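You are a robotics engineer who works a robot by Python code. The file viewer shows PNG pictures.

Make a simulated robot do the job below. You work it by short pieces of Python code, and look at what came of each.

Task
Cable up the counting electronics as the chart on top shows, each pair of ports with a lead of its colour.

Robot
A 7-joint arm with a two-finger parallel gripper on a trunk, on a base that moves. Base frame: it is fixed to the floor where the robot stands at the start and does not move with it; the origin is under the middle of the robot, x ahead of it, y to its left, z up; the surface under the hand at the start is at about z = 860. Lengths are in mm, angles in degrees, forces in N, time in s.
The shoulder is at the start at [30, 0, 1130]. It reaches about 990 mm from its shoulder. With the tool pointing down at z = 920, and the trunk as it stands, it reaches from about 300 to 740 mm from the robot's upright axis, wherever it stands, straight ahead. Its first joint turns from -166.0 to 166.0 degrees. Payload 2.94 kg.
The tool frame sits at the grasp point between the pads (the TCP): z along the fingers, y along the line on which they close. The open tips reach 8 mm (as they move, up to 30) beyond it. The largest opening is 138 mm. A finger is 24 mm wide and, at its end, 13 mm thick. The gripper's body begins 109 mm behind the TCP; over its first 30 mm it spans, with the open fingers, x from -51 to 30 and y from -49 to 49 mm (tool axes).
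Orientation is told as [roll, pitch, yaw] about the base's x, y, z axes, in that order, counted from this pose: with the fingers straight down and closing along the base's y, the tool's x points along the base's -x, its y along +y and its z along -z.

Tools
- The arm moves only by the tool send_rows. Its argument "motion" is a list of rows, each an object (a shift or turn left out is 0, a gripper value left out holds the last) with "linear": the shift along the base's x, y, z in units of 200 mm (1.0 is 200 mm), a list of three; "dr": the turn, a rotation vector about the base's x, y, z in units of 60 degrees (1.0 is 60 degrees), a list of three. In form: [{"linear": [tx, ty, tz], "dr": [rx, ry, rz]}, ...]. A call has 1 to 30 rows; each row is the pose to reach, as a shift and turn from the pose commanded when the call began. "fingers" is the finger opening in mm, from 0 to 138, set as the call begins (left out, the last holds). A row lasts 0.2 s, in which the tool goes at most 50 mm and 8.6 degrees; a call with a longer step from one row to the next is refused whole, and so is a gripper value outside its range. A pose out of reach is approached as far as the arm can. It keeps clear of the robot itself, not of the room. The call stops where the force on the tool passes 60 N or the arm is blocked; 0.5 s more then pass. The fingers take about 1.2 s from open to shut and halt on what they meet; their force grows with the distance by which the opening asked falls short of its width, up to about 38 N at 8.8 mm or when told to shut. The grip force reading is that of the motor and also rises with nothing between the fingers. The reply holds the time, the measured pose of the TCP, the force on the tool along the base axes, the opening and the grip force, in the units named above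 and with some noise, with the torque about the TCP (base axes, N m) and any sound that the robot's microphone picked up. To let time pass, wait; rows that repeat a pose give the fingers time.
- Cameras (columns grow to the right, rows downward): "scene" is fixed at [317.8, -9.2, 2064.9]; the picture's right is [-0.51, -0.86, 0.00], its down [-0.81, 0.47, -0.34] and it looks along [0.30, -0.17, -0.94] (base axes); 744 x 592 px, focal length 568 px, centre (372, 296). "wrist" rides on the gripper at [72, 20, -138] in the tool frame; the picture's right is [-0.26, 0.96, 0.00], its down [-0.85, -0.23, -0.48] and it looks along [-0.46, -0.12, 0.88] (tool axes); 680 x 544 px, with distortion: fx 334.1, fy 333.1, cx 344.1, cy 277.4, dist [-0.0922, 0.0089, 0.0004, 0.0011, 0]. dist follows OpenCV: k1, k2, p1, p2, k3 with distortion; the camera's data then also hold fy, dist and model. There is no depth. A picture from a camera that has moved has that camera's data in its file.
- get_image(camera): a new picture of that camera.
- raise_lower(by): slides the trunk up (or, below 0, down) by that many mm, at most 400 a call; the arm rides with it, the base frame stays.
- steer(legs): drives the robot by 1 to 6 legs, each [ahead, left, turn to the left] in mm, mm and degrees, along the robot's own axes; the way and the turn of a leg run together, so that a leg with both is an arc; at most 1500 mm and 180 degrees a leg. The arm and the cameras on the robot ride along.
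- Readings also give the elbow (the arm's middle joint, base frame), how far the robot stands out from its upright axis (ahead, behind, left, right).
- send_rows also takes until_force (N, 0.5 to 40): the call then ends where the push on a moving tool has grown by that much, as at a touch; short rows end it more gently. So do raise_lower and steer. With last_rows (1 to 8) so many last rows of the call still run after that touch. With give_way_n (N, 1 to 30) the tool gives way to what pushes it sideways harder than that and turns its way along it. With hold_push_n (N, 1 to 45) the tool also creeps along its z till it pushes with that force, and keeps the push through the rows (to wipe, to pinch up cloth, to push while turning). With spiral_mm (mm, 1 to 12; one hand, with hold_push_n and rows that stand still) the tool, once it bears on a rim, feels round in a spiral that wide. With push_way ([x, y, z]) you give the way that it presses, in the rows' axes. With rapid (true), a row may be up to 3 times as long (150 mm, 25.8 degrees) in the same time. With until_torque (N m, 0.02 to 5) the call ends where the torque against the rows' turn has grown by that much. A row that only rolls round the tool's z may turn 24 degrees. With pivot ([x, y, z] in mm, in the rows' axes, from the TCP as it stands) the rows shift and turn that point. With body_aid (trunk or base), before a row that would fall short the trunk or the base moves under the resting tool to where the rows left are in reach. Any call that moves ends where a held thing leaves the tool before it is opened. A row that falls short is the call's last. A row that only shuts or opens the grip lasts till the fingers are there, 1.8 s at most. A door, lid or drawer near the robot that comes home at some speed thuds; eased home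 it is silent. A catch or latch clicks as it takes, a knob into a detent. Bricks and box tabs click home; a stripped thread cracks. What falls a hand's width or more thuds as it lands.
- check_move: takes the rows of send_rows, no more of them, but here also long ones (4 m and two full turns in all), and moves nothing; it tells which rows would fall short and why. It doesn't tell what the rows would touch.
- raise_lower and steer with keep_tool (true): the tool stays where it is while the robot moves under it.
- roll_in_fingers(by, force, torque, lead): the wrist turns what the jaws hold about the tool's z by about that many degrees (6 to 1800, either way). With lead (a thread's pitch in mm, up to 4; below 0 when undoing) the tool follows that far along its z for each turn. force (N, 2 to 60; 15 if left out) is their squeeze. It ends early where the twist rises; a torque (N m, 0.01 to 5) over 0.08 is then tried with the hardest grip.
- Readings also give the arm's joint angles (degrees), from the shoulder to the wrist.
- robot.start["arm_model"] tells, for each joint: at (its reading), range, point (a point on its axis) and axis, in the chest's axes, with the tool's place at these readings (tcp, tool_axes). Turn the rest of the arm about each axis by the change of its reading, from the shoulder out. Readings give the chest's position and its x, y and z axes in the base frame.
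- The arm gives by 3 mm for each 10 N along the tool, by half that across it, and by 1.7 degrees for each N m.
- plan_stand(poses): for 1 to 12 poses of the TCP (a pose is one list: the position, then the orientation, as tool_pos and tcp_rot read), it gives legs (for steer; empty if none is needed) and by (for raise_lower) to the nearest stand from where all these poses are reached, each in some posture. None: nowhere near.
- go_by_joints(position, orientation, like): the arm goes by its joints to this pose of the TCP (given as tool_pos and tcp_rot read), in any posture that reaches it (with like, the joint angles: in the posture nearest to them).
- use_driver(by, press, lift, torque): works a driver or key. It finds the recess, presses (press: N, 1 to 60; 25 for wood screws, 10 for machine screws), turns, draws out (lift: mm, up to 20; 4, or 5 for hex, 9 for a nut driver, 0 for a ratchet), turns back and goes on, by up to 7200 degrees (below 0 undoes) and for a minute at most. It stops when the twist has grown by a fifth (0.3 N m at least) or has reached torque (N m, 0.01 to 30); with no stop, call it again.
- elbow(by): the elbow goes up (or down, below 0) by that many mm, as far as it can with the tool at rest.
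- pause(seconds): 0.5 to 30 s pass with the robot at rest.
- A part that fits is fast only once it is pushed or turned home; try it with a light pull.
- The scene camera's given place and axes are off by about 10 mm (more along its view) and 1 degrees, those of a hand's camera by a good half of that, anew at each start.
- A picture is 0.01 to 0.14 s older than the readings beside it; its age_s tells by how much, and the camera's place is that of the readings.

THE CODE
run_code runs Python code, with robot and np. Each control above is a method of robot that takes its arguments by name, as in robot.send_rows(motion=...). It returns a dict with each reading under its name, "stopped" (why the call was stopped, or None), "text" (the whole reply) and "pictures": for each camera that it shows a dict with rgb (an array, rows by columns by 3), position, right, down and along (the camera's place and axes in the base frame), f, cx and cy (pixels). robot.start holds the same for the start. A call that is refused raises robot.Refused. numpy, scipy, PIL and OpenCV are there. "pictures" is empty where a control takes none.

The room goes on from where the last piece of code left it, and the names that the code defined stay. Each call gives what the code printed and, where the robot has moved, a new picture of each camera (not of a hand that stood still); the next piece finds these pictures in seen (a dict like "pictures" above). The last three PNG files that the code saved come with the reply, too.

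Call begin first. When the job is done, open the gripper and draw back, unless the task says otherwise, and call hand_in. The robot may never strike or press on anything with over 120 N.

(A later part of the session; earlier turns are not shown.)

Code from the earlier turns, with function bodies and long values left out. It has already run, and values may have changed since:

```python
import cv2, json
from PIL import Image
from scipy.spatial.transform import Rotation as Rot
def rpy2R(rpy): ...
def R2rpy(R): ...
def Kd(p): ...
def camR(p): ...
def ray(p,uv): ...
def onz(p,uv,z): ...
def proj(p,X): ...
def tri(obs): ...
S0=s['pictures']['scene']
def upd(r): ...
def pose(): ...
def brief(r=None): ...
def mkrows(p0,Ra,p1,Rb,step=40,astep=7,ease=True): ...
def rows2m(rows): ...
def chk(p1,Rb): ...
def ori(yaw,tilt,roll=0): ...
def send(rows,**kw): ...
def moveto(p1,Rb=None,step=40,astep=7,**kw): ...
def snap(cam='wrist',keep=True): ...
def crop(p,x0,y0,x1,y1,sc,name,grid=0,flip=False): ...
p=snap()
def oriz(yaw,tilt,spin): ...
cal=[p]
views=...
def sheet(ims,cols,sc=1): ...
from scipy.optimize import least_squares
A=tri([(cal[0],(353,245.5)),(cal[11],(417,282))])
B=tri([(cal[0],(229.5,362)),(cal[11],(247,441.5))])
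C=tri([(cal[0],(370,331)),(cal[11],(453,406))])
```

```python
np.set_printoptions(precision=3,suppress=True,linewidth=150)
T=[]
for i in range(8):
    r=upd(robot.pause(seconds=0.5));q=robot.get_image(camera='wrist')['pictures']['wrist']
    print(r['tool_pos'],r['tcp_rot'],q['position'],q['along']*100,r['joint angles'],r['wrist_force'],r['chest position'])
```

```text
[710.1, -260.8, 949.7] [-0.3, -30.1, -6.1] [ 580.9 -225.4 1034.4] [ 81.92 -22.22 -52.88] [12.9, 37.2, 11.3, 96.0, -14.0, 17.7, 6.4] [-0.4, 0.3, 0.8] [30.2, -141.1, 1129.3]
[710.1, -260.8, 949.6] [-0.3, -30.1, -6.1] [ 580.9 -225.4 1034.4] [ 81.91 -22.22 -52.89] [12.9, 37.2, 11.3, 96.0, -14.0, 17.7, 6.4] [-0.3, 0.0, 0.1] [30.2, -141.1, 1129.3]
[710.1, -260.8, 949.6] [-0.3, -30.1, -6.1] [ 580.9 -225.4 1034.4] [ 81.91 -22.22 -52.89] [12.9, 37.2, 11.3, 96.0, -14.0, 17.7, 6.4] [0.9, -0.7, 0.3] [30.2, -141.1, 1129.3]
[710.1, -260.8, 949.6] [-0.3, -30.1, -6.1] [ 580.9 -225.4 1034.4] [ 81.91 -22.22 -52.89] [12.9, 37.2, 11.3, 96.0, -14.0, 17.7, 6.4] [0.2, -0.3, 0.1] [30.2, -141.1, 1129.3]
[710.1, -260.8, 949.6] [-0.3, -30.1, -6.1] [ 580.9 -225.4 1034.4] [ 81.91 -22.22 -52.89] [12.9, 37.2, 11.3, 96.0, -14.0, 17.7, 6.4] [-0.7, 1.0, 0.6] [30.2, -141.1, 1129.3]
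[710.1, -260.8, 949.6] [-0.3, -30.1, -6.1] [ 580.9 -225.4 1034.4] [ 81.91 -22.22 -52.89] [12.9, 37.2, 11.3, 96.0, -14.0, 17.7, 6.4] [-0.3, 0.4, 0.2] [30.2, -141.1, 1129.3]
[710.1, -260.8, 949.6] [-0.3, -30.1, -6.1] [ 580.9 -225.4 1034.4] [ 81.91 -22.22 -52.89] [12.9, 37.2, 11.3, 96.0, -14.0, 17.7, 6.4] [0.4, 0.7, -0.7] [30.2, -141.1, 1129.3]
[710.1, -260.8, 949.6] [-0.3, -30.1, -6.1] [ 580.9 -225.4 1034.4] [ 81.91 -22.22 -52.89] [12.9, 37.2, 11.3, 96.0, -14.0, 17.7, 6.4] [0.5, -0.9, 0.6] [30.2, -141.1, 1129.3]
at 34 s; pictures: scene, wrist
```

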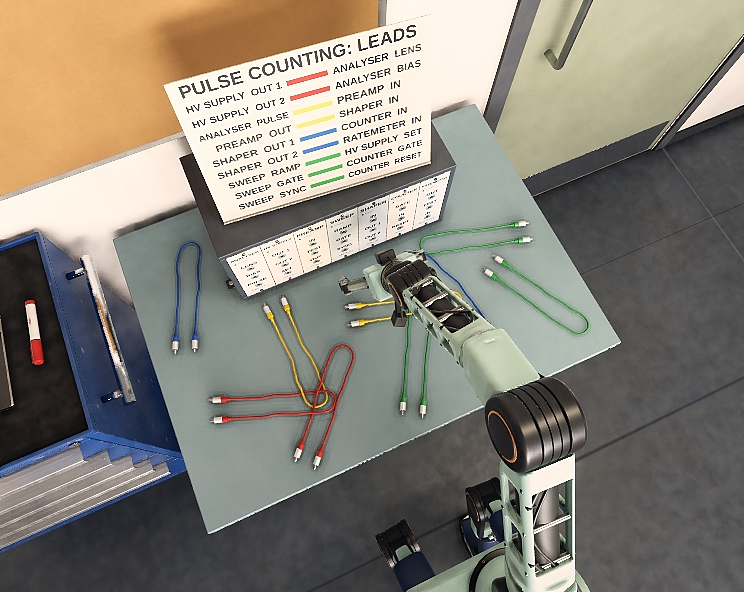

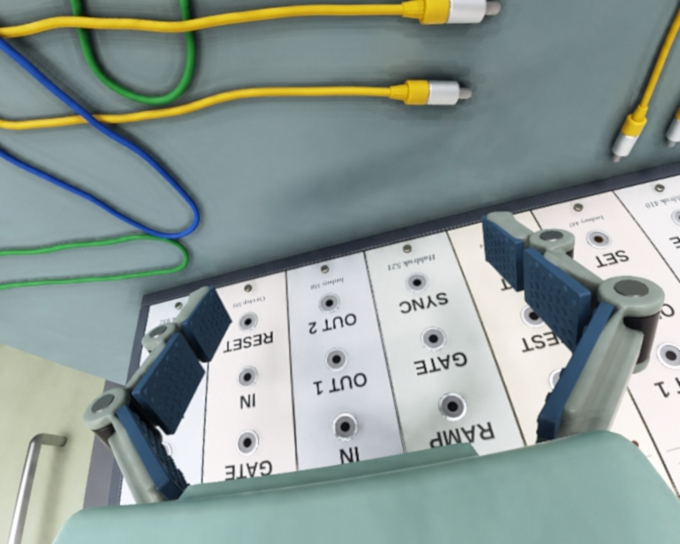

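```python
def grid(g):
    # g: cx,cy,cz,yaw,dcol,drow ; ports[col 0..6][row 0 top..2 bottom]
    a=np.radians(g[3]);v=np.array([-np.sin(a),np.cos(a),0])
    return np.array([[np.array(g[:3])+v*g[4]*(3-c)+np.array([0,0,g[5]*(1-r)]) for r in range(3)] for c in range(7)])
g0=[800,-230.2,959.4,-4.5,68.7,45]
def darkdot(p,uv,rad=7,chk=True):
    im=p['rgb'].astype(np.float32).mean(2);H,W=im.shape
    x,y=int(round(uv[0])),int(round(uv[1]))
    if x<rad+12 or y<rad+12 or x>=W-rad-12 or y>=H-rad-12: return None
    b=cv2.GaussianBlur(im,(0,0),1.5)
    w=b[y-rad:y+rad+1,x-rad:x+rad+1];j,i=np.unravel_index(w.argmin(),w.shape);x+=i-rad;y+=j-rad
    if b[y,x]>110: return None
    w=im[y-9:y+10,x-9:x+10];yy,xx=np.mgrid[-9:10,-9:10];rr=np.hypot(xx,yy)
    lo=w[rr<1.5].mean()
    thr=lo+55
    m=(w<thr).astype(np.uint8);n,lab=cv2.connectedComponents(m)
    m=lab==lab[9,9]
    if lab[9,9]==0 or rr[m].max()>7.5: return None
    m=cv2.dilate(m.astype(np.uint8),np.ones((3,3)))>0
    wt=np.clip(thr+15-w,0,55)*m
    cx,cy=(wt*xx).sum()/wt.sum(),(wt*yy).sum()/wt.sum()
    ring=w[(rr>7)&(rr<9.5)]
    if chk and np.percentile(ring,10)<100: return None
    return np.array([x+cx,y+cy])
obs=[]
G=grid(g0)
for k,c in enumerate(cal):
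    uv=proj(c,G.reshape(-1,3))
    for j,u in enumerate(uv):
        d=darkdot(c,u)
        if d is not None: obs.append((k,j,d))
print(len(obs))
Mt=np.mean([(c['position']-c['tp'])@c['tR'] for c in cal],0);MR=Rot.from_matrix([c['tR'].T@camR(c) for c in cal]).mean().as_matrix()
print(Mt,MR.T)
def mk(p,pos,R):
    q=dict(p);q['position']=pos;q['right'],q['down'],q['along']=R.T;return q
def orth(R):
    u,s_,vt=np.linalg.svd(R);return u@vt
def camA(c,x):
    R=orth(camR(c));return mk(c,c['position']+R@x[:3],R@Rot.from_rotvec(x[3:6],degrees=True).as_matrix())
def camB(c,x):
    R=c['tR']@MR;return mk(c,c['tp']+c['tR']@Mt+R@x[:3],R@Rot.from_rotvec(x[3:6],degrees=True).as_matrix())
for cam in (camA,camB):
    def res(x):
        G=grid(x[6:12]).reshape(-1,3);U=[proj(cam(c,x),G) for c in cal]
        return np.concatenate([U[k][j]-d for k,j,d in obs])
    o=least_squares(res,np.r_[np.zeros(6),g0],loss='soft_l1',f_scale=0.5)
    e=np.linalg.norm(o.fun.reshape(-1,2),axis=1)
    print(o.x,np.median(e),np.percentile(e,90),(e>2).sum())
    if cam is camA: oA=o
```

```text
165
[  71.847   20.27  -138.431] [[-0.263  0.965  0.001]
 [-0.849 -0.231 -0.476]
 [-0.459 -0.126  0.879]]
[  -0.445   -2.498   -6.472   -0.239   -0.168    0.657  796.616 -230.429  960.388   -6.637   67.949   44.993] 0.8102206779828284 1.7821062071926654 12
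[  -1.823   -0.674   -6.746   -0.078   -0.008    0.521  796.367 -230.984  961.401   -6.51    67.879   44.86 ] 0.6974847482932512 1.284324680491191 0
at 34 s; pictures: none, as the robot has not moved
```

```python
gg=np.array([796.5,-230.7,960.9,-6.55,68,45]);G=grid(gg).reshape(-1,3)
pn=[]
for k,c in enumerate(cal):
    ob=[(j,d) for kk,j,d in obs if kk==k]
    def res(x):
        U=proj(camA(c,x),G);return np.concatenate([U[j]-d for j,d in ob])
    o=least_squares(res,np.zeros(6),loss='soft_l1',f_scale=0.3)
    q=camA(c,o.x);pn.append(q)
    print(k,len(ob),o.x,np.sqrt(np.mean(o.fun**2)).round(2),'| tool:',(q['position']-c['tp'])@c['tR'],Rot.from_matrix(MR.T@c['tR'].T@camR(q)).as_rotvec(degrees=True))
```

```text
0 15 [-0.522  0.169 -6.888  0.049 -0.089  0.614] 0.04 | tool: [  76.038   20.965 -144.341] [ 0.071 -0.26   0.508]
1 15 [-1.582  0.135 -5.684  0.081 -0.215  0.547] 0.04 | tool: [  75.768   20.608 -145.133] [ 0.157 -0.108  0.509]
2 18 [-1.544 -0.572 -6.978  0.073 -0.159  0.544] 0.04 | tool: [  74.623   19.996 -143.516] [ 0.026 -0.142  0.561]
3 14 [-0.695 -0.871 -6.617  0.094 -0.082  0.562] 0.04 | tool: [  74.626   20.285 -142.958] [ 0.132 -0.163  0.566]
4 12 [-1.379 -0.697 -7.571  0.065  0.038  0.594] 0.04 | tool: [  76.185   19.655 -143.257] [ 0.084 -0.086  0.582]
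5 18 [-0.558 -0.556 -6.881  0.227 -0.113  0.563] 0.05 | tool: [  75.683   19.95  -144.381] [ 0.081 -0.019  0.571]
6 15 [-0.926 -1.003 -6.576  0.014 -0.075  0.613] 0.04 | tool: [  76.316   20.291 -145.369] [ 0.019 -0.12   0.586]
7 12 [-0.155  0.305 -7.218  0.062 -0.225  0.561] 0.03 | tool: [  75.715   19.65  -144.235] [ 0.145 -0.089  0.579]
8 8 [-1.44  -1.188 -8.017 -0.027 -0.108  0.585] 0.03 | tool: [  76.345   19.309 -142.676] [0.068 0.093 0.622]
9 12 [-2.209 -0.174 -5.745  0.102 -0.226  0.586] 0.05 | tool: [  75.288   20.689 -144.844] [ 0.066 -0.18   0.677]
10 16 [-1.231 -0.271 -7.709  0.038 -0.126  0.606] 0.03 | tool: [  75.859   19.898 -145.217] [ 0.03  -0.124  0.578]
11 10 [-1.962 -1.057 -6.807  0.097  0.067  0.495] 0.04 | tool: [  76.331   19.982 -145.222] [-0.007 -0.115  0.531]
at 34 s; pictures: none, as the robot has not moved
```

```python
def solve_he(pn,cal):
    c0=gg[:3]
    def res(x):
        Rz=Rot.from_euler('z',x[9],degrees=True).as_matrix();out=[]
        for q,c in zip(pn,cal):
            P=Rz@(q['position']-c0)+c0+x[6:9];R=Rz@camR(q)
            out+=list((P-(c['tp']+c['tR']@x[:3]))/0.6)
            out+=list(Rot.from_matrix((c['tR']@MR@Rot.from_rotvec(x[3:6],degrees=True).as_matrix()).T@R).as_rotvec(degrees=True)/0.07)
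        return np.array(out)
    o=least_squares(res,np.r_[Mt,np.zeros(7)])
    print(o.x,'\nsd',np.sqrt(np.diag(np.linalg.inv(o.jac.T@o.jac))),np.sqrt(np.mean(o.fun**2)));return o.x
x=solve_he(pn,cal)
HE_t=x[:3];HE_R=MR@Rot.from_rotvec(x[3:6],degrees=True).as_matrix()
gg2=gg.copy();gg2[:3]+=x[6:9];gg2[3]+=x[9];PORT=grid(gg2);print(gg2)
def pnp(p,guess,ret=False,rad=6):
    G=PORT.reshape(-1,3)
    ob=[(j,darkdot(p,u,rad)) for j,u in enumerate(proj(guess,G))];ob=[(j,d) for j,d in ob if d is not None]
    if len(ob)<4: return None
    for it in range(3):
        def res(x):
            U=proj(camA(guess,x),G);return np.concatenate([(U[j]-d)/0.08 for j,d in ob]+[x[:3]/1.0,x[3:]/0.15])
        o=least_squares(res,np.zeros(6),loss='cauchy' if it<2 else 'linear',f_scale=3)
        e=np.linalg.norm(o.fun[:-6].reshape(-1,2),axis=1)*0.08
        if it<2:
            ob=[b for b,ee in zip(ob,e) if ee<0.5]
            if len(ob)<4: return None
    q=camA(guess,o.x);q['npnp']=len(ob);q['epnp']=float(np.sqrt(np.mean(e**2)));q['dx']=o.x
    return q
def fix(p,usepnp=True):
    g=mk(p,p['tp']+p['tR']@HE_t,p['tR']@HE_R)
    q=pnp(p,g) if usepnp else None
    if q is None: q=g;q['npnp']=0
    q['TR']=camR(q)@HE_R.T;q['Tp']=q['position']-q['TR']@HE_t
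    return q
cf=[fix(c) for c in cal]
for q in cf: print(q['npnp'],round(q['epnp'],3),q['Tp']-q['tp'])
crop(cf[11],370,60,500,130,10,'a.png',grid=10);
crop(cf[1],260,40,400,120,10,'b.png',grid=10);
```

```text
[  75.845   19.255 -142.371    0.093   -0.004    0.513    0.962   -0.449   -1.642    0.125] 
sd [0.511 0.466 1.444 0.023 0.065 0.04  0.737 0.509 1.34  0.073] 0.9599606718128977
[ 797.462 -231.149  959.258   -6.425   68.      45.   ]
15 0.053 [-0.326  0.367 -0.138]
15 0.057 [-0.957  0.69   0.121]
18 0.056 [ 0.996 -0.347  0.109]
14 0.055 [ 0.984  0.111 -0.635]
15 0.069 [ 0.281 -0.14  -1.042]
20 0.065 [-0.343  0.117 -0.14 ]
18 0.068 [-0.599  0.221  1.012]
12 0.049 [ 0.185 -0.369 -0.221]
9 0.05 [ 1.023 -0.187 -1.451]
12 0.074 [0.356 0.017 0.828]
17 0.044 [-0.599 -0.452  0.737]
10 0.056 [-0.698 -0.081  0.79 ]
at 34 s; pictures: a.png, b.png
```

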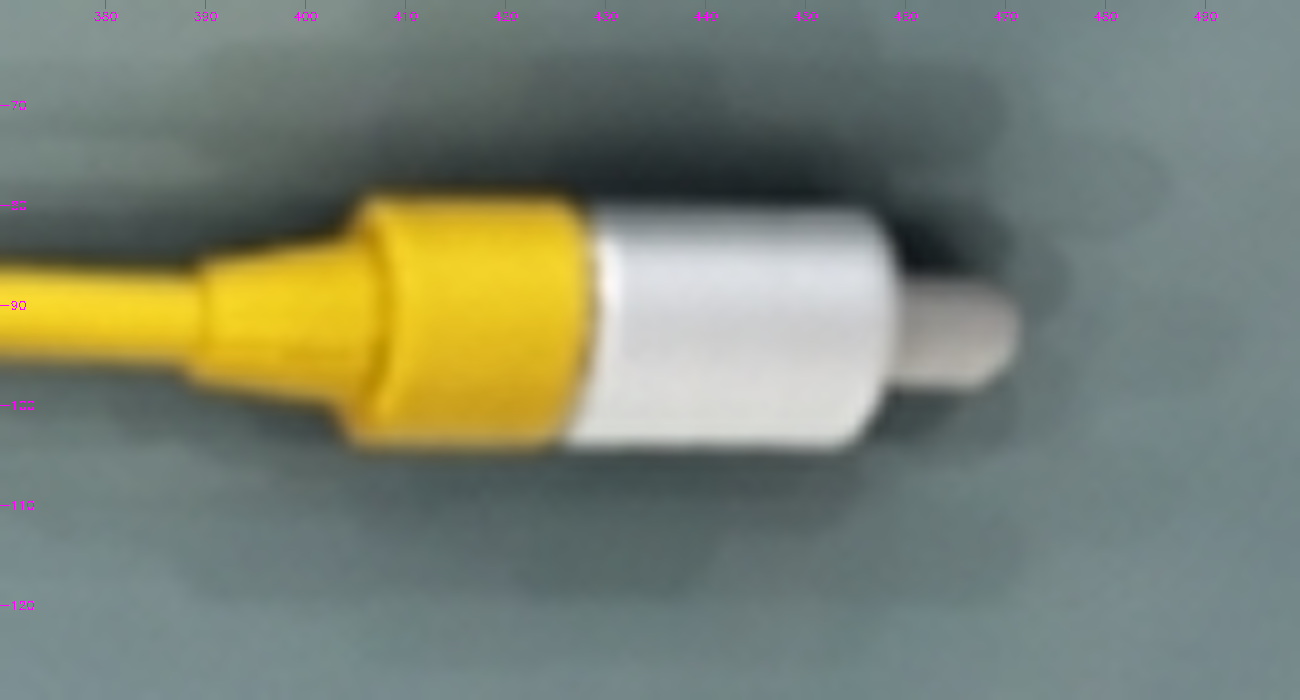

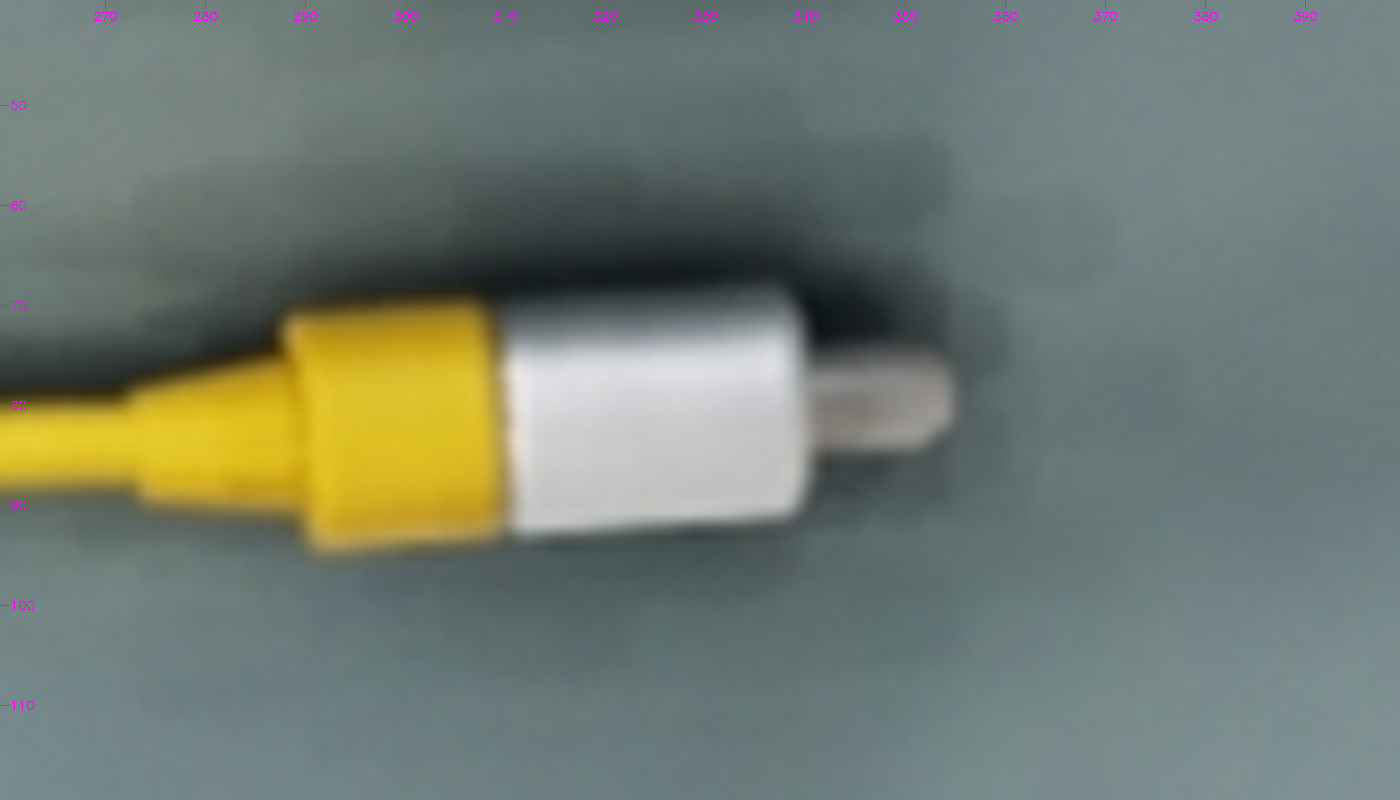

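```python
X,e=tri([(cf[1],(354.3,79.2)),(cf[11],(470,92.8))]);print(X,e)
ims=[]
for k in (0,2,3,4,6,9,10):
    u=proj(cf[k],X+[0,-25,0])[0];x0,y0=int(u[0])-60,int(u[1])-60
    if x0<0 or y0<0 or x0>560: print('skip',k,u);continue
    print(k,x0,y0,proj(cf[k],X))
    ims.append(crop(cf[k],x0,y0,x0+120,y0+120,4,None,grid=20))
Image.fromarray(sheet(ims,3)).save('a.png')
```

```text
[ 695.722 -170.864  865.437] [array([-0.2, -0.3]), array([0.2, 0.3])]
0 284 62 [[374.333 110.801]]
2 93 110 [[181.629 156.592]]
3 81 38 [[183.161  93.85 ]]
4 187 158 [[256.353 194.036]]
6 235 26 [[311.597  49.728]]
9 429 88 [[517.017 147.671]]
10 352 110 [[440.332 161.381]]
at 34 s; pictures: a.png
```

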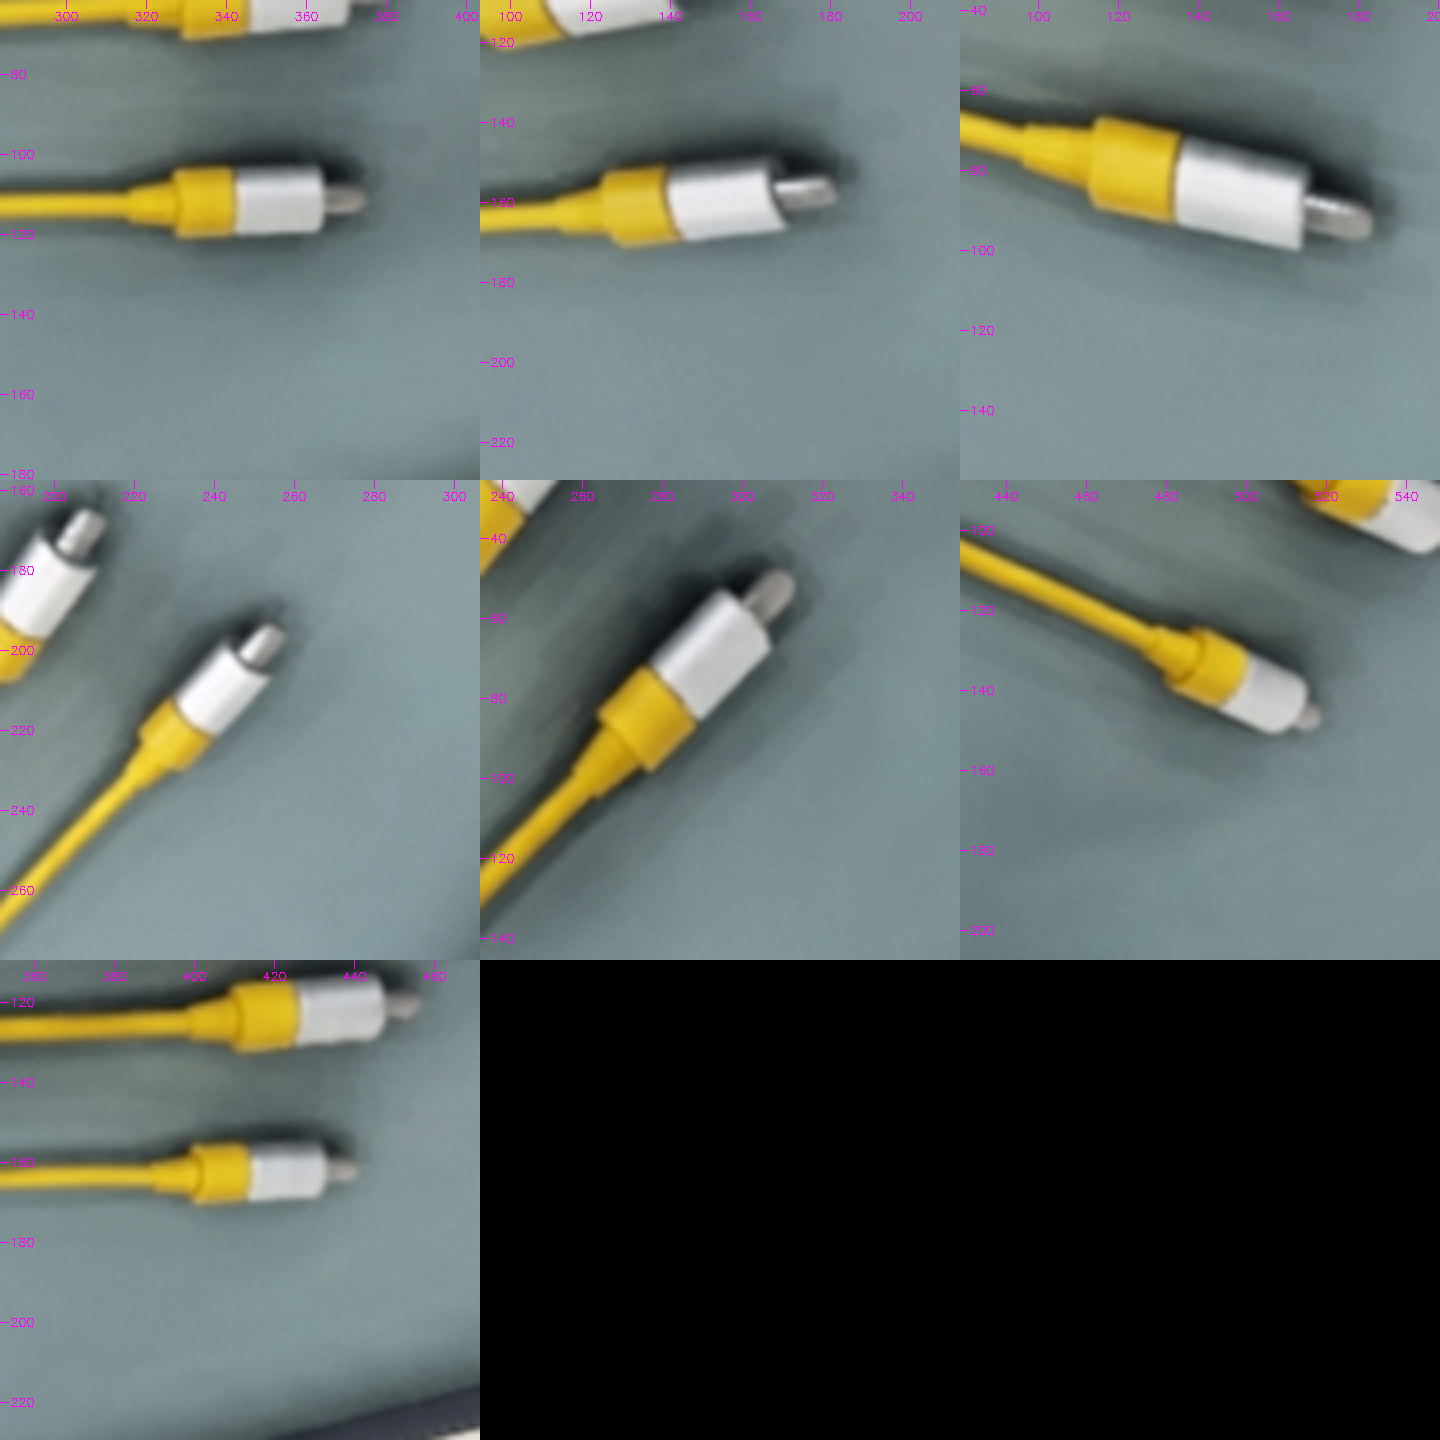

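```python
pts=onz(cf[1],[(354.8,79.2),(339,79.8),(309.2,81.3),(288.8,82.7),(273,84)],865.5);print(pts,np.linalg.norm(pts-pts[0],axis=1))
pts=onz(cf[3],[(183.2,93.9),(166.3,89.5),(135,82.4),(113.5,77.8),(96.5,74)],865.5);print(pts,np.linalg.norm(pts-pts[0],axis=1))
def wid(p,a,b,X): 
    ra,rb=ray(p,[a,b]);return np.arccos(ra@rb)*np.linalg.norm(X-p['position'])
print(wid(cf[1],(300,69.7),(301.5,93.9),pts[2]),wid(cf[1],(325,69),(326,92.2),pts[2]),wid(cf[1],(347,74.8),(347.3,84.5),pts[1]),wid(cf[1],(265,79.7),(265,88),pts[4]))
moveto([690,-260,980],ori(-6.5,35))
fs={}
for w in (40,14,0):
    r=send([(np.zeros(3),np.zeros(3))]*3,fingers=w);brief()
    fs[w]=fix(snap())
Image.fromarray(sheet([crop(fs[w],220,170,500,500,2,None,grid=20) for w in fs],3)).save('a.png')
```

```text
[[ 696.069 -170.526  865.5  ]
 [ 692.227 -178.975  865.5  ]
 [ 685.23  -194.585  865.5  ]
 [ 680.66  -205.102  865.5  ]
 [ 677.231 -213.187  865.5  ]] [ 0.     9.281 26.388 37.855 46.635]
[[ 695.719 -170.833  865.5  ]
 [ 691.746 -179.449  865.5  ]
 [ 685.122 -195.067  865.5  ]
 [ 680.766 -205.494  865.5  ]
 [ 677.236 -213.502  865.5  ]] [ 0.     9.488 26.45  37.749 46.5  ]
12.482553760395461 11.986390602670847 5.0652855527570715 4.2335187174364854
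t 36.7 pos [689.3, -259.0, 981.8] rot [-0.1, -35.2, -6.8] F [0.3, 0.2, 0.4] T [-0.06, 0.0, -0.02] w 40.2 gf 0.1 
   q [13.7, 30.3, 11.0, 104.6, -13.6, 10.6, 7.2] el [260.5, -212.9, 1423.5] stopped: None
t 37.9 pos [689.3, -259.0, 981.8] rot [-0.1, -35.2, -6.8] F [-0.8, 1.2, -0.7] T [0.03, -0.02, 0.0] w 13.8 gf 0.2 
   q [13.7, 30.3, 11.0, 104.6, -13.6, 10.6, 7.2] el [260.5, -212.9, 1423.5] stopped: None
t 38.9 pos [689.3, -259.0, 981.8] rot [-0.1, -35.2, -6.8] F [0.0, -1.0, 0.1] T [0.01, -0.03, 0.01] w 0.0 gf 29.2 
   q [13.7, 30.3, 11.0, 104.6, -13.6, 10.6, 7.2] el [260.5, -212.9, 1423.5] stopped: None
at 39 s; pictures: scene, wrist, a.png
```

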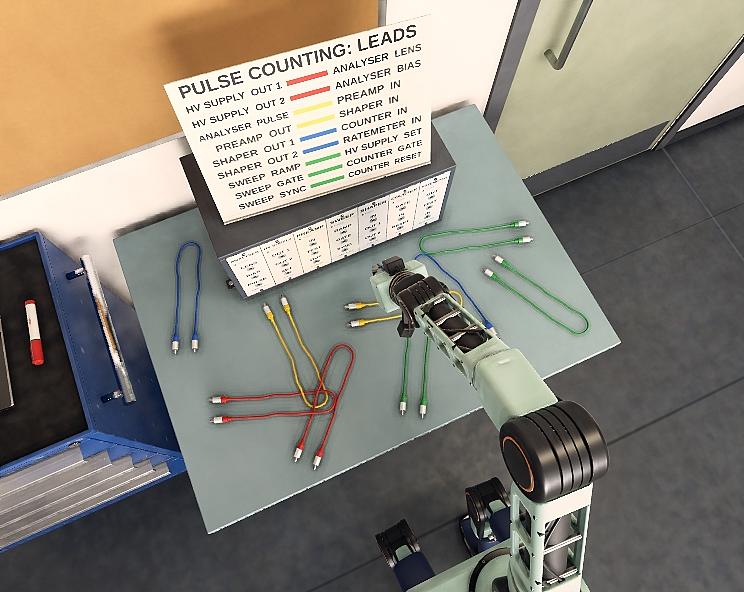

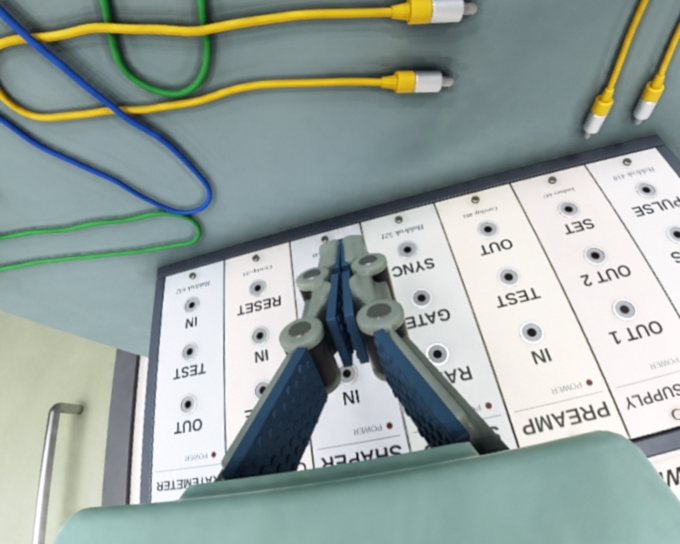

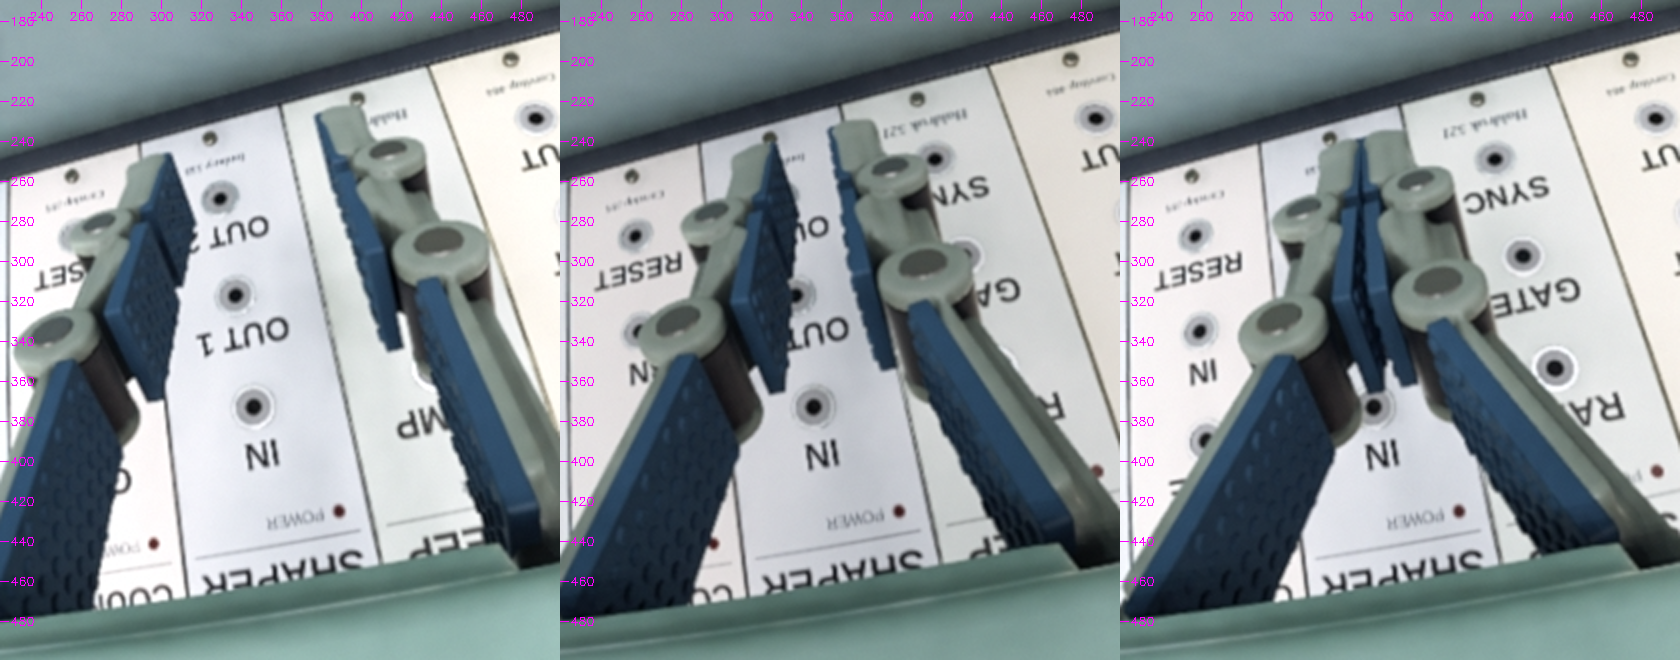

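```python
TC=mk(fs[0],HE_t,HE_R)   # camera in tool frame
crop(fs[40],280,210,420,330,9,'a.png',grid=10);crop(fs[14],280,210,420,330,9,'b.png',grid=10);
def ony(uv,y):
    v=ray(TC,uv);return HE_t+v*((y-HE_t[1])/v[:,1:2])
def onx(uv,x):
    v=ray(TC,uv);return HE_t+v*((x-HE_t[0])/v[:,0:1])
print(onx([(303,246),(378,226),(326,241),(353,233),(340,239)],11))
print(onx([(212,286),(484,216)],11))
print(proj(TC,[[0,0,0],[0,0,20],[11,0,25],[-11,0,25]]))
```

```text
[[ 11.    -22.487  31.882]
 [ 11.     20.988  32.154]
 [ 11.     -8.799  30.154]
 [ 11.      6.743  31.478]
 [ 11.     -0.697  27.608]]
[[ 11.    -71.331   9.409]
 [ 11.     70.966   9.265]]
[[347.186 279.998]
 [346.762 262.184]
 [341.21  240.471]
 [351.844 275.144]]
at 39 s; pictures: a.png, b.png
```

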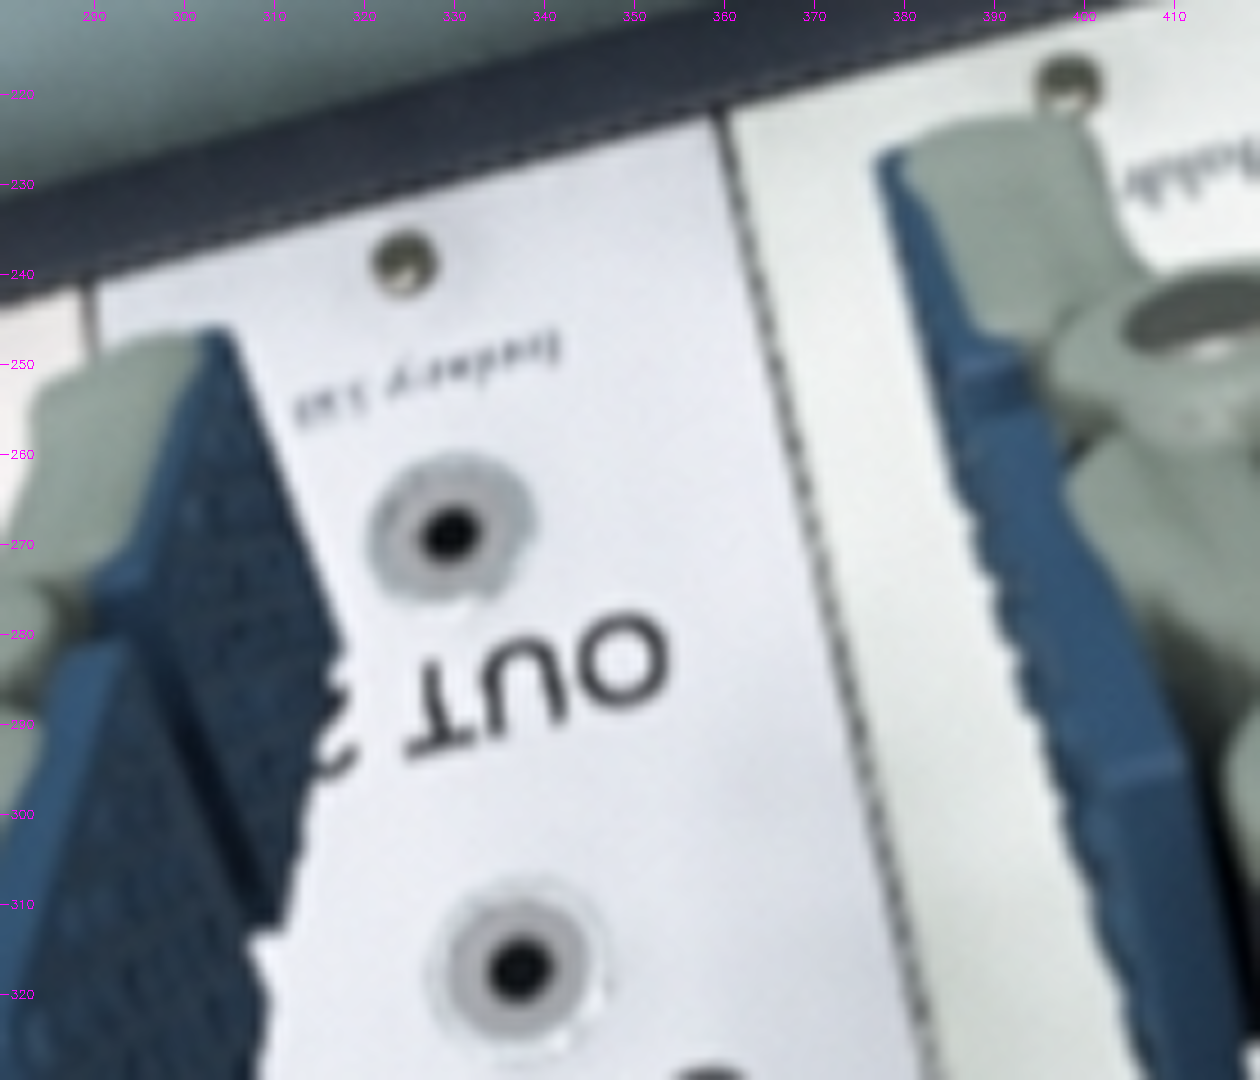

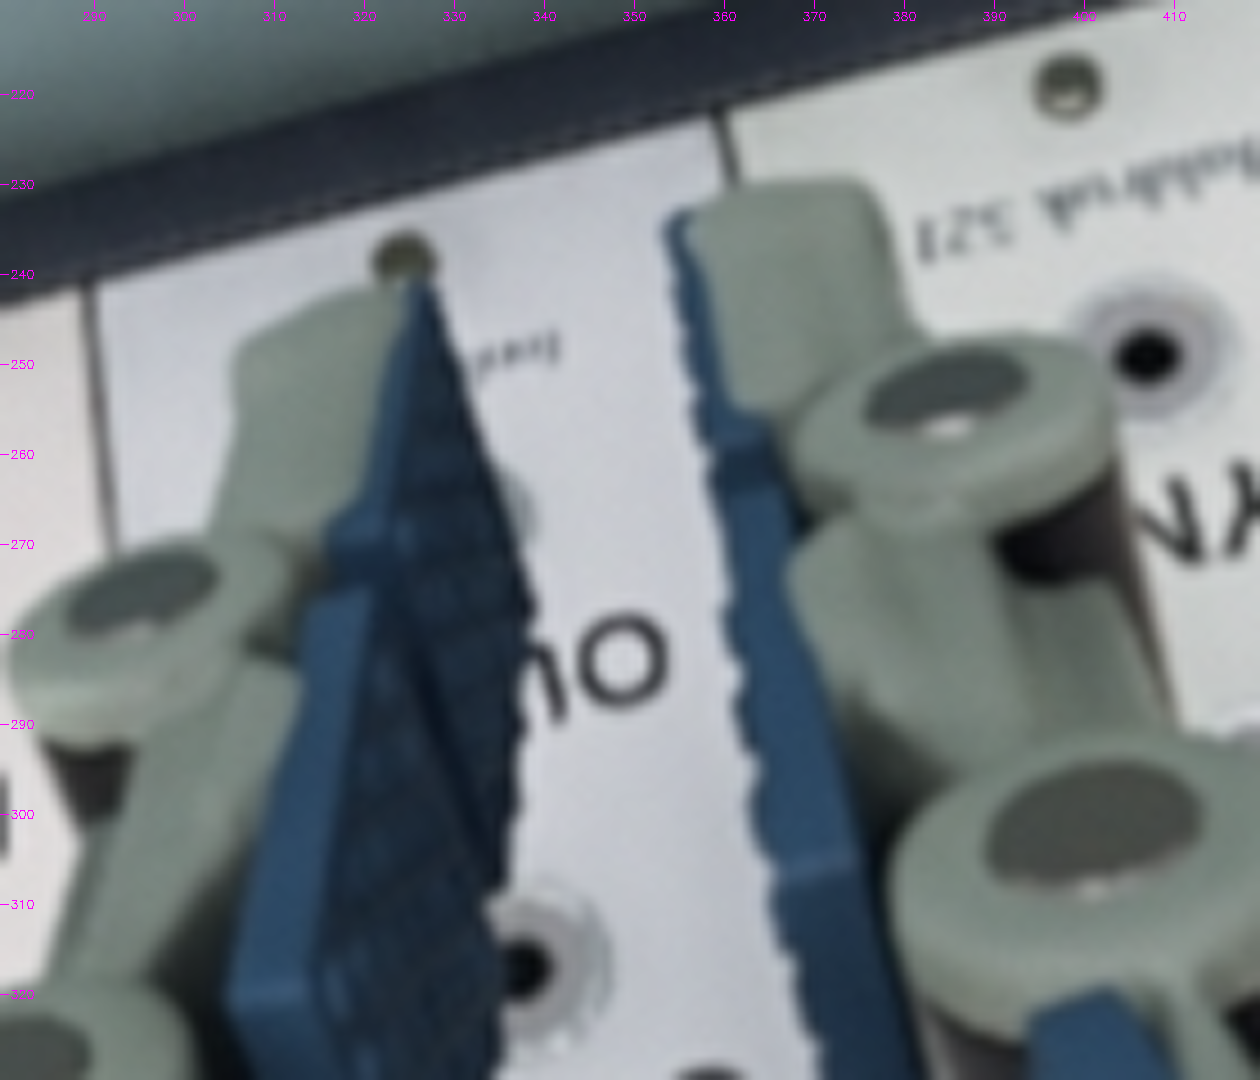

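```python
ZT=859.3;ZP=865.5
YAW=gg2[3];U=np.array([np.cos(np.radians(YAW)),np.sin(np.radians(YAW)),0]);V=np.array([-U[1],U[0],0]);Z=np.array([0,0,1.])
O=np.array([gg2[0],gg2[1],0])
def W(u,v,z): return O-U*u+V*v+Z*z      # u: distance out from the panel, v: to the left
def uvz(P): d=np.array(P)-O;return np.array([-d@U,d@V,d[2]])
# scene ports picked from the enlarged start picture (4x, offset 150,0)
sp={(0,0):(403,1074),(0,1):(420,1106),(0,2):(434,1139),(1,0):(529,1025),(1,1):(541,1058),(1,2):(550,1091),(2,0):(653,975),(2,1):(660,1011),(2,2):(666,1044),(3,0):(774,927),(3,1):(777,966),(3,2):(780,1001),(4,0):(893,880),(4,1):(892,919),(4,2):(892,956),(5,0):(1010,833),(5,1):(1005,874),(5,2):(1001,912),(6,0):(1126,788),(6,1):(1117,829),(6,2):(1109,868)}
P3=[PORT[k] for k in sp];P2=[((v[0]+.5)/4-.5+150,(v[1]+.5)/4-.5) for v in sp.values()]
def res(x): return np.r_[(proj(camA(S0,x),P3)-P2).ravel()/0.4,x[:3]/10,x[3:]/1]
o=least_squares(res,np.zeros(6));print(o.x,np.abs(o.fun[:-6]).max()*.4)
SX=o.x
def scene():
    p=robot.get_image(camera='scene')['pictures']['scene'];return camA(p,SX)
def topmap(p,u0=-150,u1=470,v0=-500,v1=520,sc=1.4,z=862,name='map.png',g=100):
    vv,uu=np.meshgrid(v1-np.arange(int((v1-v0)*sc))/sc,u0+np.arange(int((u1-u0)*sc))/sc)
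    X=O-uu[...,None]*U+vv[...,None]*V+Z*z
    Xc=(X-p['position'])@camR(p);K,d=Kd(p)
    xn,yn=Xc[...,0]/Xc[...,2],Xc[...,1]/Xc[...,2];r2=xn**2+yn**2;f=1+d[0]*r2+d[1]*r2**2
    xd=xn*f+2*d[2]*xn*yn+d[3]*(r2+2*xn**2);yd=yn*f+d[2]*(r2+2*yn**2)+2*d[3]*xn*yn
    mx=K[0,0]*xd+K[0,2];my=K[1,1]*yd+K[1,2];mx[(Xc[...,2]<=0)|(r2>3)]=-99
    im=cv2.remap(p['rgb'],mx.astype(np.float32),my.astype(np.float32),cv2.INTER_CUBIC)
    if g:
        for u in range(int(np.ceil(u0/g))*g,int(u1),g):
            cv2.putText(im,str(u),(2,int((u-u0)*sc)+4),0,.45,(255,0,255),1)
            for v in range(int(np.ceil(v0/g))*g,int(v1),g):
                cv2.drawMarker(im,(int((v1-v)*sc),int((u-u0)*sc)),(255,0,255),0,6,1)
        for v in range(int(np.ceil(v0/g))*g,int(v1),g): cv2.putText(im,str(v),(int((v1-v)*sc)-14,12),0,.45,(255,0,255),1)
    if name: Image.fromarray(im).save(name)
    return im
topmap(camA(S0,SX));
topmap(cf[10],name='a.png');
```

```text
[-3.186  3.867 -3.56  -0.037  0.605 -0.053] 0.38268853132836966
at 39 s; pictures: map.png, a.png
```

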